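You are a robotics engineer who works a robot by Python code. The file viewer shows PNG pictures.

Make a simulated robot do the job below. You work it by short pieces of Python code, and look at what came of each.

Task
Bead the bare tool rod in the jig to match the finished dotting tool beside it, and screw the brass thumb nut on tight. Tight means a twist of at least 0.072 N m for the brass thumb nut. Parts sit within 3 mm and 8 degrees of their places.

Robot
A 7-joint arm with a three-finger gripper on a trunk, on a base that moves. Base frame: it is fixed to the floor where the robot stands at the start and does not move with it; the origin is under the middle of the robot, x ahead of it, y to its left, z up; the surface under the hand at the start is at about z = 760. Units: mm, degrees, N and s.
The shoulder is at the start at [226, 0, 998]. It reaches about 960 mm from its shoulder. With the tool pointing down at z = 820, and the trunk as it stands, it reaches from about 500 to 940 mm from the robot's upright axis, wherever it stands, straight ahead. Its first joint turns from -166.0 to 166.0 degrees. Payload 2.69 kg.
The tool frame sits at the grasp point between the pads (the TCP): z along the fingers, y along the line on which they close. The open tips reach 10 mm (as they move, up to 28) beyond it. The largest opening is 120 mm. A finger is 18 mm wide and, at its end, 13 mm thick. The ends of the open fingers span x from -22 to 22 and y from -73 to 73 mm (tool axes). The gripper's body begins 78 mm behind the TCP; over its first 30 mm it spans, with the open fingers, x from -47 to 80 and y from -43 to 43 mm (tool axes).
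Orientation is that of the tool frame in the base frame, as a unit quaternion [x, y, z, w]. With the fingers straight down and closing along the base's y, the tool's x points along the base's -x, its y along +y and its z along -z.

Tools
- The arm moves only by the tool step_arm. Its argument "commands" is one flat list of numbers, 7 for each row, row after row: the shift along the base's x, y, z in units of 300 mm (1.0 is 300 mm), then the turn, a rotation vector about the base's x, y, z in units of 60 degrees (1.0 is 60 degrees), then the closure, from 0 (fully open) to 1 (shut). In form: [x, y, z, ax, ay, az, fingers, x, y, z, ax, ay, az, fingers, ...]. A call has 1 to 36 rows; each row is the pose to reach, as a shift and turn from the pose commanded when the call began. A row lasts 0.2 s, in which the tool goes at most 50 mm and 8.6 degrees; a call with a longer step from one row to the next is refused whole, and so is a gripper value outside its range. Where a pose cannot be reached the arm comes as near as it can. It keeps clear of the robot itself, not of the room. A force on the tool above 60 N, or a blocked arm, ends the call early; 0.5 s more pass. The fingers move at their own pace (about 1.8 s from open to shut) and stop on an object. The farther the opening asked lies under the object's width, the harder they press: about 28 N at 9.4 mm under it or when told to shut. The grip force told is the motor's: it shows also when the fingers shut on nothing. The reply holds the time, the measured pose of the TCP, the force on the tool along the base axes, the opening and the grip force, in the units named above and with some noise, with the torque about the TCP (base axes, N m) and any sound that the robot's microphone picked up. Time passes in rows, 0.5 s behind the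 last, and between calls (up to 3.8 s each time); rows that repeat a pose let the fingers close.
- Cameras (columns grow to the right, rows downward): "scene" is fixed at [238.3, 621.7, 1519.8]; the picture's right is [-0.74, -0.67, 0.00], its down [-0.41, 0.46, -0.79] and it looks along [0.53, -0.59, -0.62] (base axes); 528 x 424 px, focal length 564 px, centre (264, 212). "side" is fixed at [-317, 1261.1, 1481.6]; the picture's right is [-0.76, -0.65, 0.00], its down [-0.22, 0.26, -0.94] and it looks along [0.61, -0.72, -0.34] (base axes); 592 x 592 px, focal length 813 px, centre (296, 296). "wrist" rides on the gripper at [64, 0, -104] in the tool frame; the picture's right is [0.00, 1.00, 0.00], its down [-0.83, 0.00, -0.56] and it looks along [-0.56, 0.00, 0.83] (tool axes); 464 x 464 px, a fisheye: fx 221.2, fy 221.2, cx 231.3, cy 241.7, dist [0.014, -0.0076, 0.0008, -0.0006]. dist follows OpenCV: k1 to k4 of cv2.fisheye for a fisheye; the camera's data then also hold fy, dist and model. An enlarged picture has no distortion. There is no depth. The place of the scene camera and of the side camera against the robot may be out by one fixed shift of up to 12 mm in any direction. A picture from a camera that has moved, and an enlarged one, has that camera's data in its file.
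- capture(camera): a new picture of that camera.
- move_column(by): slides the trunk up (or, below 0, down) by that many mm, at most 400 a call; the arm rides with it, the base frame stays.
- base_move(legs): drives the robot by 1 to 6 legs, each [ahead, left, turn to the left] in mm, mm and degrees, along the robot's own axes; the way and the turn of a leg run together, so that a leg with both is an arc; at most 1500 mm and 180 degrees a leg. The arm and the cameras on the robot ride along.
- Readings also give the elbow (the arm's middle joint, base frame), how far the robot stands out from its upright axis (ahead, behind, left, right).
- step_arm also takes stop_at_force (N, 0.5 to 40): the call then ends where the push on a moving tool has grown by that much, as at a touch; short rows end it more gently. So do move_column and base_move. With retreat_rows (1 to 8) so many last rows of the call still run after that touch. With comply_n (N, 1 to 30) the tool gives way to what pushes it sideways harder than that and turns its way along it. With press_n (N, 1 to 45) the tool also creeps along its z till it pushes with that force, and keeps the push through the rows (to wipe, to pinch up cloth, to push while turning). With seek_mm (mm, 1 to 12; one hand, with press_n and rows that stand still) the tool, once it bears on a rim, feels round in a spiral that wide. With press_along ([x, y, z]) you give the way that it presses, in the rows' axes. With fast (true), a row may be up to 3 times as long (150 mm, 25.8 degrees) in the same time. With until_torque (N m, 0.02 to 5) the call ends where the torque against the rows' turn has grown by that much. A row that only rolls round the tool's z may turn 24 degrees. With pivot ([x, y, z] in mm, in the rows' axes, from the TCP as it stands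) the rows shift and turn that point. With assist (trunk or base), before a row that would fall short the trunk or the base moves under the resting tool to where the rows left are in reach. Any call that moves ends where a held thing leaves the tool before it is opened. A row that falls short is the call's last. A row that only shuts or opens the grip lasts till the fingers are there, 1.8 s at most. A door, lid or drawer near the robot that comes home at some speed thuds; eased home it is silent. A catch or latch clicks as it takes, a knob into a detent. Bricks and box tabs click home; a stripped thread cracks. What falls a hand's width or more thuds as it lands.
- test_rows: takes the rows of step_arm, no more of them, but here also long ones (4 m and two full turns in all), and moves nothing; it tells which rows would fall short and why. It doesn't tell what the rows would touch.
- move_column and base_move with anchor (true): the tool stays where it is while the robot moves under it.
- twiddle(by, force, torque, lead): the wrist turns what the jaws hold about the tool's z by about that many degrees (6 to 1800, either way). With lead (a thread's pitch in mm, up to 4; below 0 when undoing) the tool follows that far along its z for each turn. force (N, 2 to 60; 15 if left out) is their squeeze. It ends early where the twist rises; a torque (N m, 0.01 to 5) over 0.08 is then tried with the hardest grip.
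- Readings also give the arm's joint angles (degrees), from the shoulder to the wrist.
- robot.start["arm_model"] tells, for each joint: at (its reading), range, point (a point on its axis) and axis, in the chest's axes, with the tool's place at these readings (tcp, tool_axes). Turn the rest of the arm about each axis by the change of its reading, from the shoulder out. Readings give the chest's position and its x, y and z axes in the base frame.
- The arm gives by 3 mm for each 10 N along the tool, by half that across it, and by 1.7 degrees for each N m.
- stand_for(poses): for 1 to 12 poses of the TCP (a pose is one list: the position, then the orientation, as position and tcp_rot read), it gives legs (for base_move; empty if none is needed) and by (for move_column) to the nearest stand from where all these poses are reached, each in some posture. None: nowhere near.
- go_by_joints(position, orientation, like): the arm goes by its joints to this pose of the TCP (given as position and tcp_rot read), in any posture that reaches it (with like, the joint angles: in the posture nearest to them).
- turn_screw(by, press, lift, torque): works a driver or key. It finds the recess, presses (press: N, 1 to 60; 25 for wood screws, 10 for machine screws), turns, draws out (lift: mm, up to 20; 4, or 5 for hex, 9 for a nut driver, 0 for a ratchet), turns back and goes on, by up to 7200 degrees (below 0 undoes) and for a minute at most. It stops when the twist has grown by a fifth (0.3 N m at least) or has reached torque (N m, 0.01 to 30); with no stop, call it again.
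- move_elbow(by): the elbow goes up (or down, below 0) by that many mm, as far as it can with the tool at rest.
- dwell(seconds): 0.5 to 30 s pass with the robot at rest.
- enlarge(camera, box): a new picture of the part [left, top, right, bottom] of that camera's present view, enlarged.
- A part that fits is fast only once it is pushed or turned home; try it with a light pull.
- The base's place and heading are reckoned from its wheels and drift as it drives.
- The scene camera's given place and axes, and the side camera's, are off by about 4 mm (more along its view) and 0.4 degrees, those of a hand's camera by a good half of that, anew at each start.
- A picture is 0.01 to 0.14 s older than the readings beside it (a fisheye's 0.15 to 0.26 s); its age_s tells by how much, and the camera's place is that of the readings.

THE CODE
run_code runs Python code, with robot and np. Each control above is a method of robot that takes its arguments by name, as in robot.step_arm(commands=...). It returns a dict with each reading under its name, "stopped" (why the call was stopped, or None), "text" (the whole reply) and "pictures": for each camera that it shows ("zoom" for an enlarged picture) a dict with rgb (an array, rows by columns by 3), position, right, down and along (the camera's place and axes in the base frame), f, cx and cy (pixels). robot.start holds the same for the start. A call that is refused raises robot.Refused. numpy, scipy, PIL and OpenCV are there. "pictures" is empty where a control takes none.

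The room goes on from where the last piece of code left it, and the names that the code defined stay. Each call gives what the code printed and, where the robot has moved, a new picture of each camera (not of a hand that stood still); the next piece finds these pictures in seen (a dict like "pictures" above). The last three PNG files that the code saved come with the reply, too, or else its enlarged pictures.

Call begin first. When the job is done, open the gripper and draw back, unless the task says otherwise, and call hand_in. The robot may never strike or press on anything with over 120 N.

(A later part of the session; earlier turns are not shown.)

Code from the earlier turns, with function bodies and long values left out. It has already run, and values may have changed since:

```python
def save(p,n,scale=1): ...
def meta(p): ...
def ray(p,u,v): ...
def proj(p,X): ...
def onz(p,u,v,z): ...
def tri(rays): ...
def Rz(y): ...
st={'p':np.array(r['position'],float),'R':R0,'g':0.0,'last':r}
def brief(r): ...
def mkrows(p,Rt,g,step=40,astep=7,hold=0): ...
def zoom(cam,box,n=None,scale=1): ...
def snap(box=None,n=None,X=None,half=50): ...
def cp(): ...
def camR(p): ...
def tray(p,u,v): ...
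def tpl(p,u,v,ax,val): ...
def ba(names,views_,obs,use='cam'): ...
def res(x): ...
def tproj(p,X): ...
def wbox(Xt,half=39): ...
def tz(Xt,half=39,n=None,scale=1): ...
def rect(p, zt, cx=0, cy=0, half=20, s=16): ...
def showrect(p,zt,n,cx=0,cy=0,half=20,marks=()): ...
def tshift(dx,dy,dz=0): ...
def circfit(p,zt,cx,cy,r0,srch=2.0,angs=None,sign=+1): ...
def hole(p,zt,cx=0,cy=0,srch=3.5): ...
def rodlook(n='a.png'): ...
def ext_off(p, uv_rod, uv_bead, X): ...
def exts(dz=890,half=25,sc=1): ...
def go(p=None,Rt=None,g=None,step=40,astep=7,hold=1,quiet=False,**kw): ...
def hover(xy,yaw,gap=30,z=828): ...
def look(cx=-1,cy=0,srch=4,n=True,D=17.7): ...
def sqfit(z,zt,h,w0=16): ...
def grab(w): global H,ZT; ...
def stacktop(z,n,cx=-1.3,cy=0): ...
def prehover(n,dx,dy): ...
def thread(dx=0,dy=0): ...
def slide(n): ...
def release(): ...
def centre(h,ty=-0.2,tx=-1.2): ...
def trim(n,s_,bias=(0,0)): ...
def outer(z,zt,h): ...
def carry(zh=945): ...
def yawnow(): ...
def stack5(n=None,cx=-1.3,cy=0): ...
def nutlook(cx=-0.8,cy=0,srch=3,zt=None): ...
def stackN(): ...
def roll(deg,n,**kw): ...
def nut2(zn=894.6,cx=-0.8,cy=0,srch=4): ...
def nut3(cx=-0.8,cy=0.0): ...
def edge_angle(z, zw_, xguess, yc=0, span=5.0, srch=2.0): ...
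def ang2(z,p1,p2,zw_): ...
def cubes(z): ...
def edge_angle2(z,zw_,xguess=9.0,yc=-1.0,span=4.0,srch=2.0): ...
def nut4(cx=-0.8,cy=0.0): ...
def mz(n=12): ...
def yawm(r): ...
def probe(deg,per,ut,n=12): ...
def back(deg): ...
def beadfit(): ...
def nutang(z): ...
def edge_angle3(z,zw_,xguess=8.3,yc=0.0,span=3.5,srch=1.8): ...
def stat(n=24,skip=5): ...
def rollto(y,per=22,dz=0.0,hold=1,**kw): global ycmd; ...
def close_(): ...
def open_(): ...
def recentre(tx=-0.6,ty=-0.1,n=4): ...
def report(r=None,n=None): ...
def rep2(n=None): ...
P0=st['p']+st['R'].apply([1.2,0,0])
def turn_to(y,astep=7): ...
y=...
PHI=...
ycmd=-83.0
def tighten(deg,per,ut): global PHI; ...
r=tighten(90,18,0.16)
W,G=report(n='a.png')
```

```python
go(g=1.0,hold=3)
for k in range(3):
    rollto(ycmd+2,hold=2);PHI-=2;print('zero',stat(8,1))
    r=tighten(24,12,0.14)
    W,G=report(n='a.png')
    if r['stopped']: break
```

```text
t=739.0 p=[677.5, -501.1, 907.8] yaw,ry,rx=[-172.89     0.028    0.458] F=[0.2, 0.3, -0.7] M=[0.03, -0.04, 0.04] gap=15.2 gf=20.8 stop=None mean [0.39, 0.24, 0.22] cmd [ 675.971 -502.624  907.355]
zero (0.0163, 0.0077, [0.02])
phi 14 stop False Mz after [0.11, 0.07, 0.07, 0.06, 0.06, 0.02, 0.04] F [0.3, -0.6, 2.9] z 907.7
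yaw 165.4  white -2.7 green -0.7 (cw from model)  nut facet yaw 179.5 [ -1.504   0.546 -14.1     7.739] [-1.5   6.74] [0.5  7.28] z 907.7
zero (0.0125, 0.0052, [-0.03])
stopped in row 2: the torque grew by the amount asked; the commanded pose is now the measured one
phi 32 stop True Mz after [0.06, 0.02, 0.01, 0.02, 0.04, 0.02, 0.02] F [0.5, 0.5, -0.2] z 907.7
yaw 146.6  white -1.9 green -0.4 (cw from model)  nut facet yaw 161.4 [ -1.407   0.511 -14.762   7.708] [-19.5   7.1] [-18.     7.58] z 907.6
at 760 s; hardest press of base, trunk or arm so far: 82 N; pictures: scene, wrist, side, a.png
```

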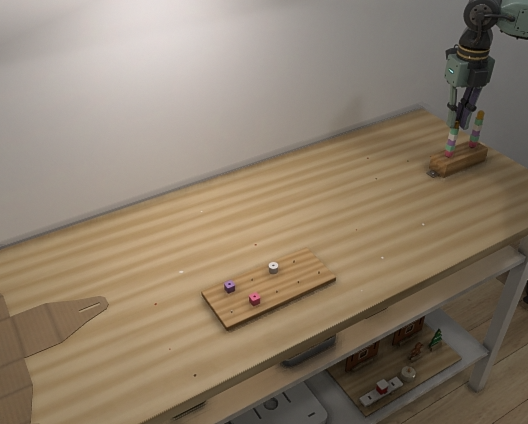

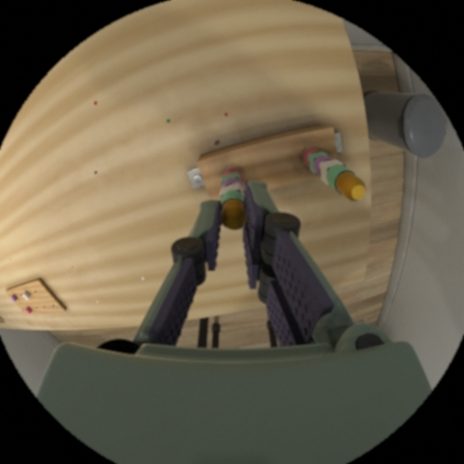

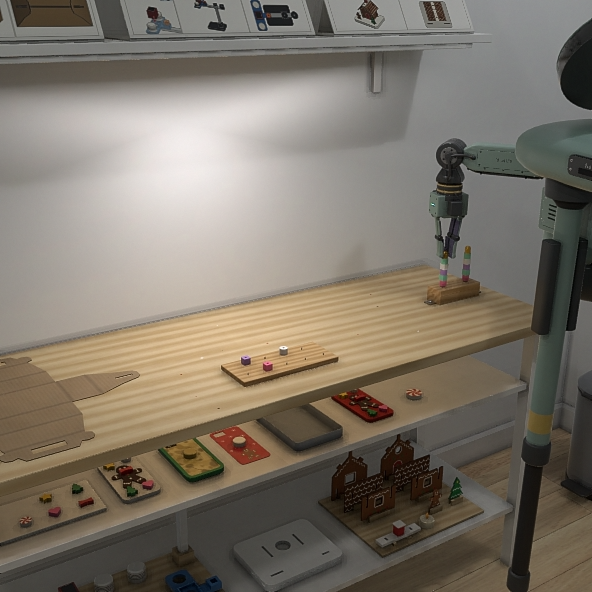

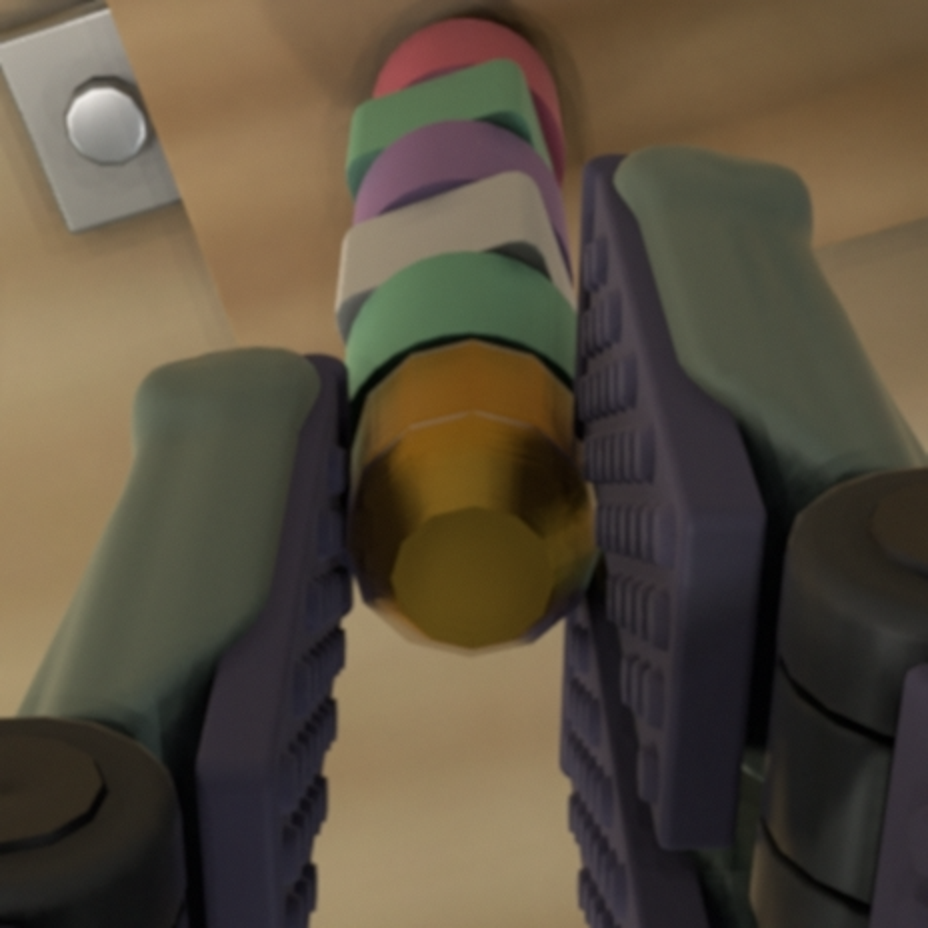

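```python
rollto(ycmd+2,hold=1);open_()
rollto(-106,hold=3);st['p'][2]=907.5;ZS=874.3
recentre();W,G=report(n='b.png')
z=tz([0,0,26],half=45);fa=yawm(st['last'])-nutang(z)[2];print('facet',fa)
rollto(fa,hold=2);close_();go(g=1.0,hold=2,quiet=True)
print('zero',stat(10,1))
for k,ut in enumerate([0.11,0.13]):
    r=tighten(9,2.0,ut);W,G=report(n='a.png')
    rollto(ycmd+2.5,hold=2);PHI-=2.5;print('zero',stat(8,2))
    if not r['stopped']: break
```

```text
bead [-1.728 -0.672 18.141]
bead [-0.898 -0.215 18.133]
yaw -106.1  white -4.2 green -2.7 (cw from model)  nut facet yaw -106.4 [-0.905  0.019  0.347  7.508] [-4.5   7.52] [-3.    7.82] z 907.9
facet -106.51328646017856
zero (0.0, 0.0051, [0.0])
phi 41 stop False Mz after [0.1, 0.04, 0.06, 0.06, 0.01, 0.03, 0.04] F [0.1, 0.5, 0.3] z 907.9
yaw -115.5  white -0.3 green -0.3 (cw from model)  nut facet yaw -110.7 [-0.945  0.516 -4.785  7.097] [-10.     7.22] [-10.    7.7] z 907.9
zero (0.005, 0.0071, [0.01, 0.02])
at 786 s; hardest press of base, trunk or arm so far: 82 N; pictures: scene, wrist, side, b.png, a.png
```

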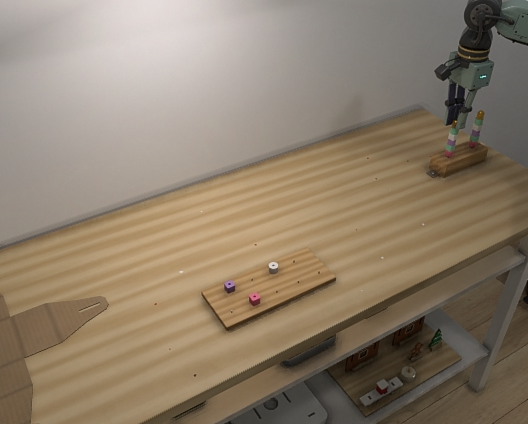

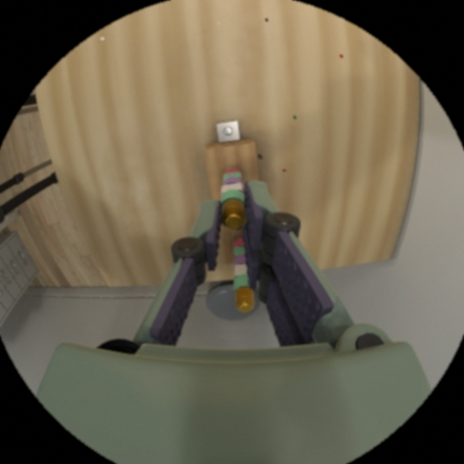

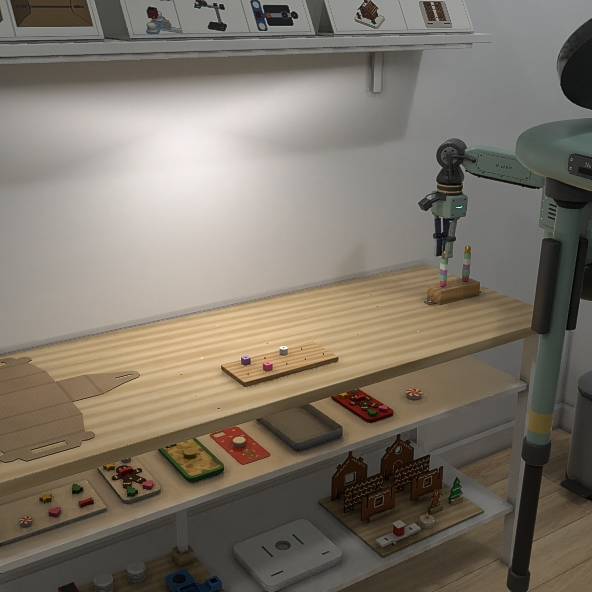

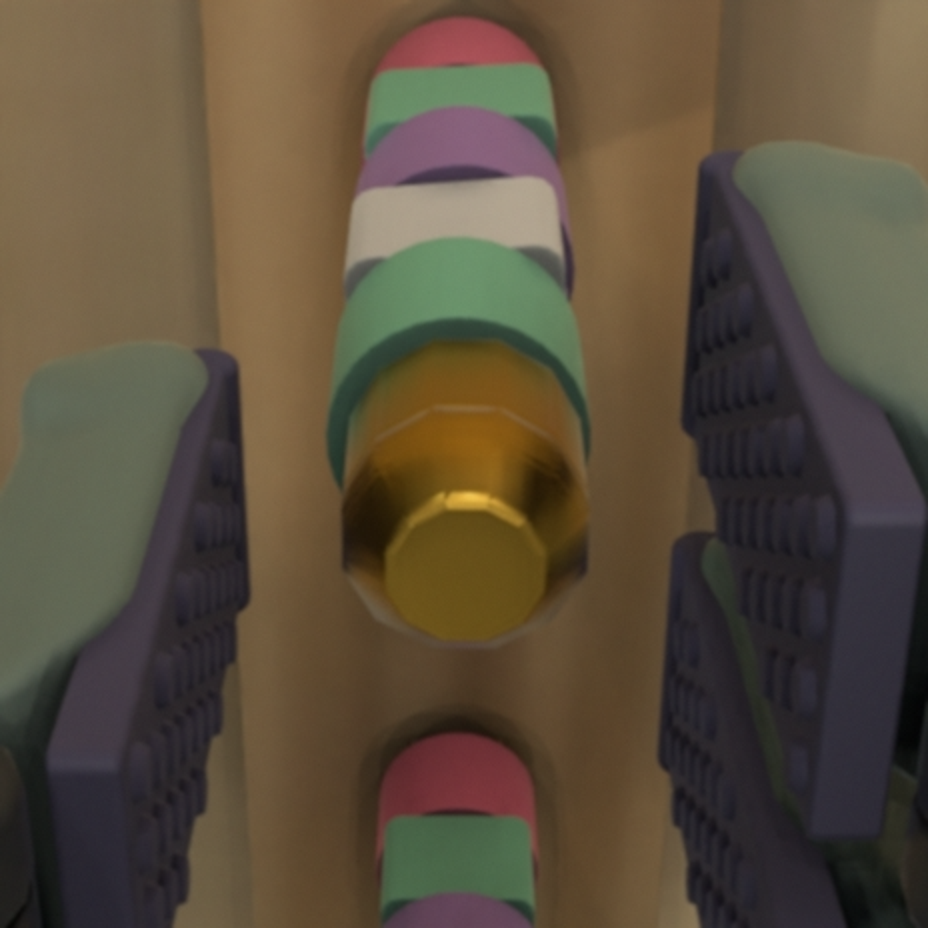

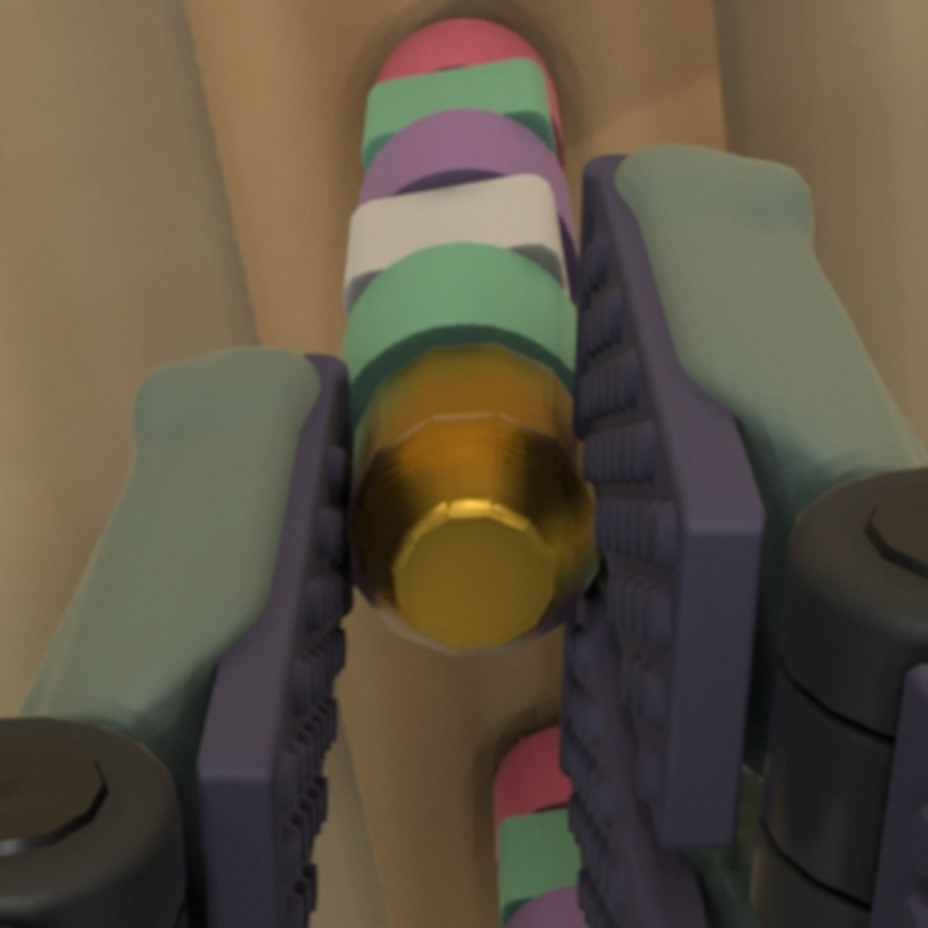

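```python
rollto(ycmd-1.0,hold=2)
go(g=1-34/120,hold=2,quiet=True)
go(None,-105.8,hold=2,quiet=True);ycmd=-105.8
W,G=report()
r=go(tshift(0,0,70),step=12,hold=1,stop_at_force=4);assert not r['stopped']
r=go(tshift(110,0,30),g=0.0,hold=6)
r=robot.dwell(seconds=5);print(r['text'])
zs=zoom('side',[425,235,485,295],'a.png',1.5)
zc=zoom('scene',[422,102,507,182],'b.png',1.5)
zb=zoom('scene',[195,235,345,340],'c.png',1.3)
```

```text
yaw -105.8  white -2.5 green -2.0 (cw from model)  nut facet yaw -109.7 [-1.102  0.352  3.804  7.562] [-2.5   7.46] [-2.    7.88] z 907.9
t=792.9 p=[678.2, -502.7, 978.1] yaw,ry,rx=[-105.848    0.23     0.114] F=[-0.2, 0.5, 0.0] M=[0.0, 0.02, 0.0] gap=34.4 gf=0.0 stop=None mean None cmd [ 675.568 -503.095  977.482]
t=794.8 p=[707.2, -398.5, 1006.6] yaw,ry,rx=[-105.779    0.      -0.   ] F=[0.7, -0.7, -0.1] M=[0.03, 0.01, -0.02] gap=119.5 gf=0.0 stop=None mean [0.21, 0.5, 0.15] cmd [ 705.519 -397.251 1007.482]
clock: 799.8
position: [707.2, -398.5, 1006.6]
tcp_rot: [0.797, 0.603, 0.0, 0.0]
force: [-0.4, 0.2, -0.5]
mean force: [-0.01, 0.0, 0.01]
moment: [0.0, -0.01, -0.01]
finger_gap: 119.5
gripper_force: 0.1
joint angles: [40.8, 112.1, -73.0, 94.6, -65.9, 103.9, -42.4]
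elbow: [394.3, -552.5, 1140.6]
trunk travel left (down, up): [-572.0, 41.0]
robot x, y, heading: [49.7, -149.3, -28.4]
stands out: [782.0, 306.0, 306.0, 306.0]
chest position: [158.0, -208.9, 996.1]
chest axes: [[0.881, -0.4731, 0.0], [0.4731, 0.881, 0.0], [0.0, 0.0, 1.0]]
hardest press of base, trunk or arm so far: 82 N
stops so far: 1
at 800 s; hardest press of base, trunk or arm so far: 82 N; pictures: scene, wrist, side, a.png, b.png, c.png
```

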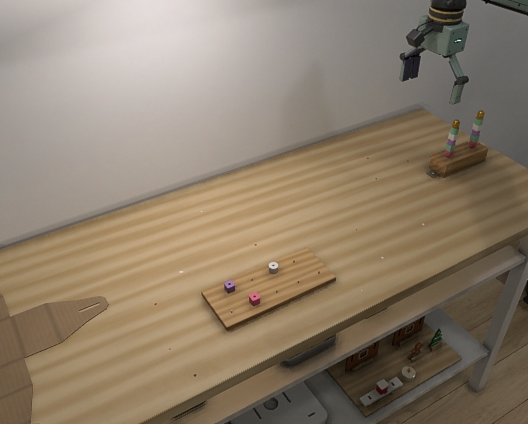

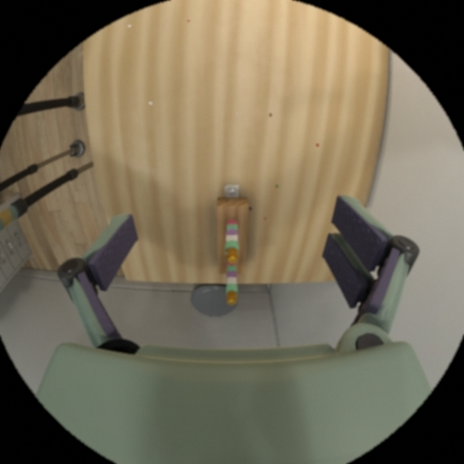

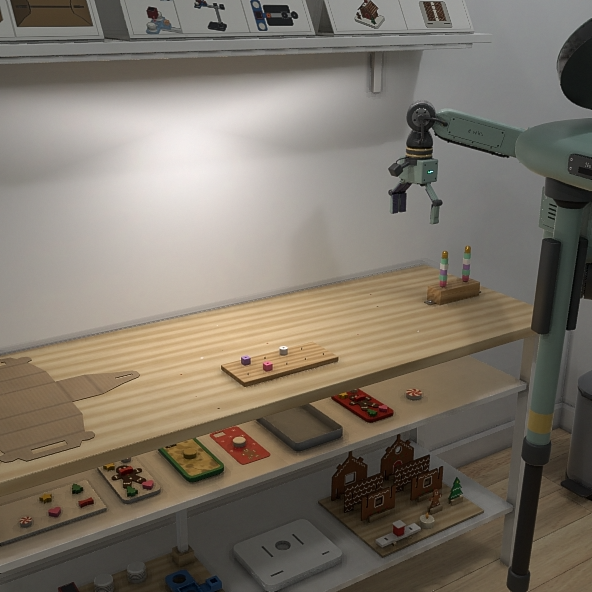

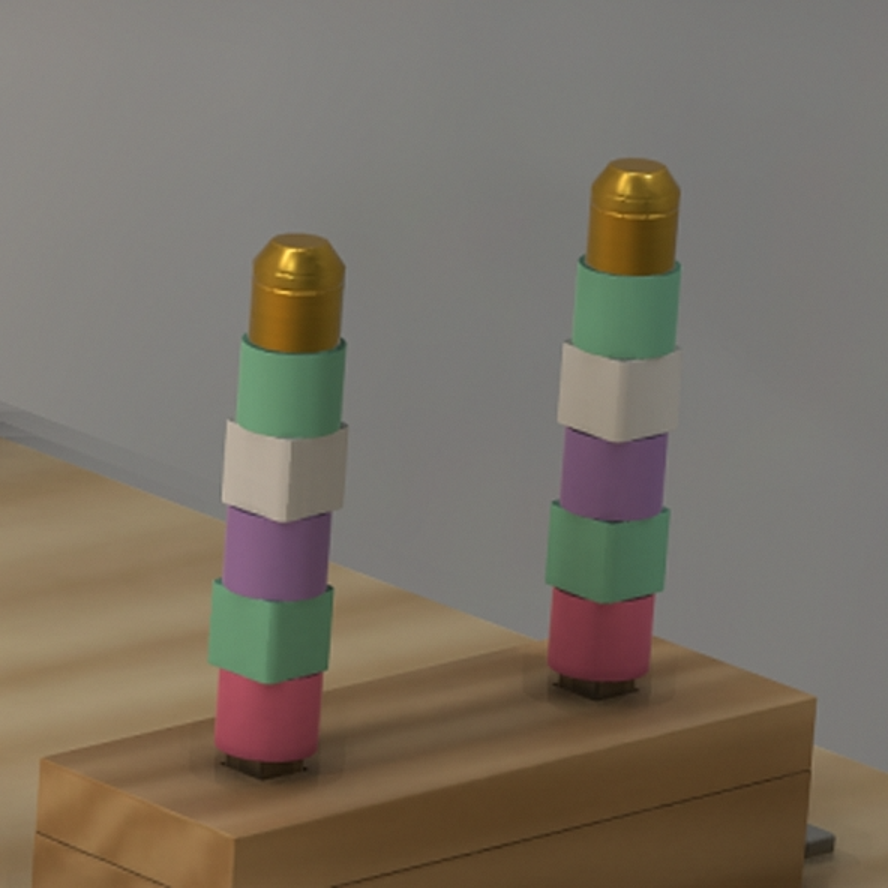

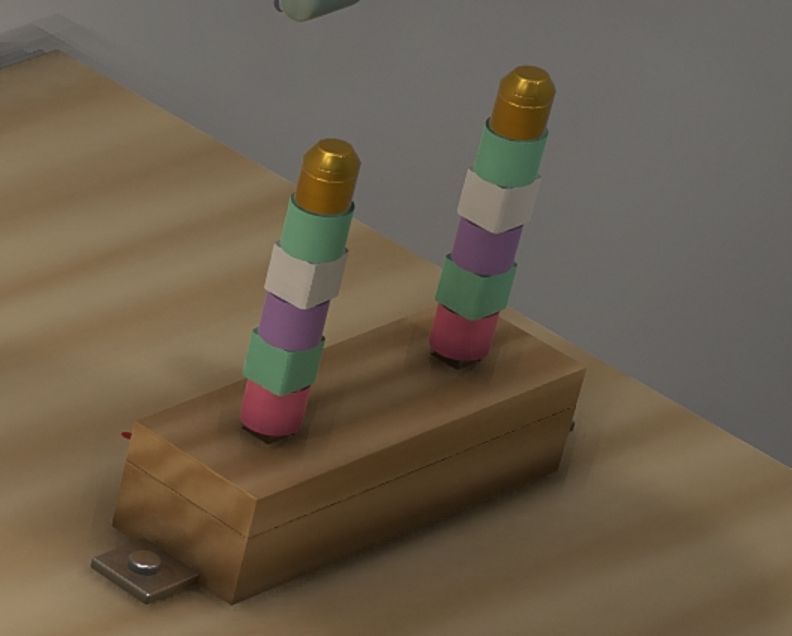

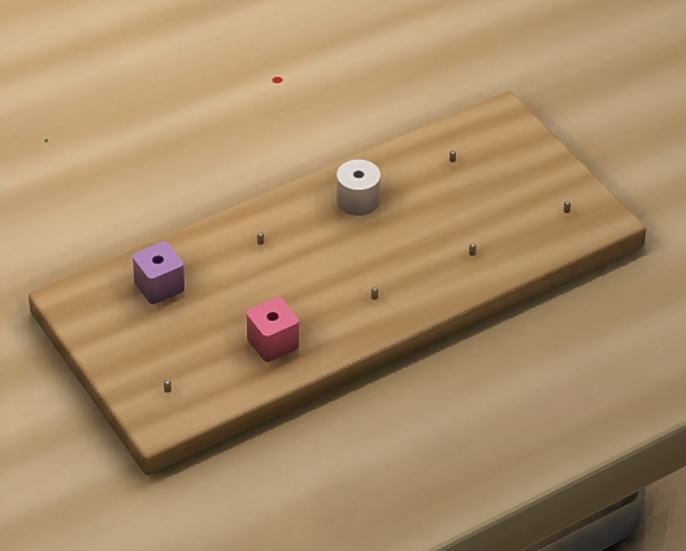

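Request:
hand_in()

```text
Handed in.
```

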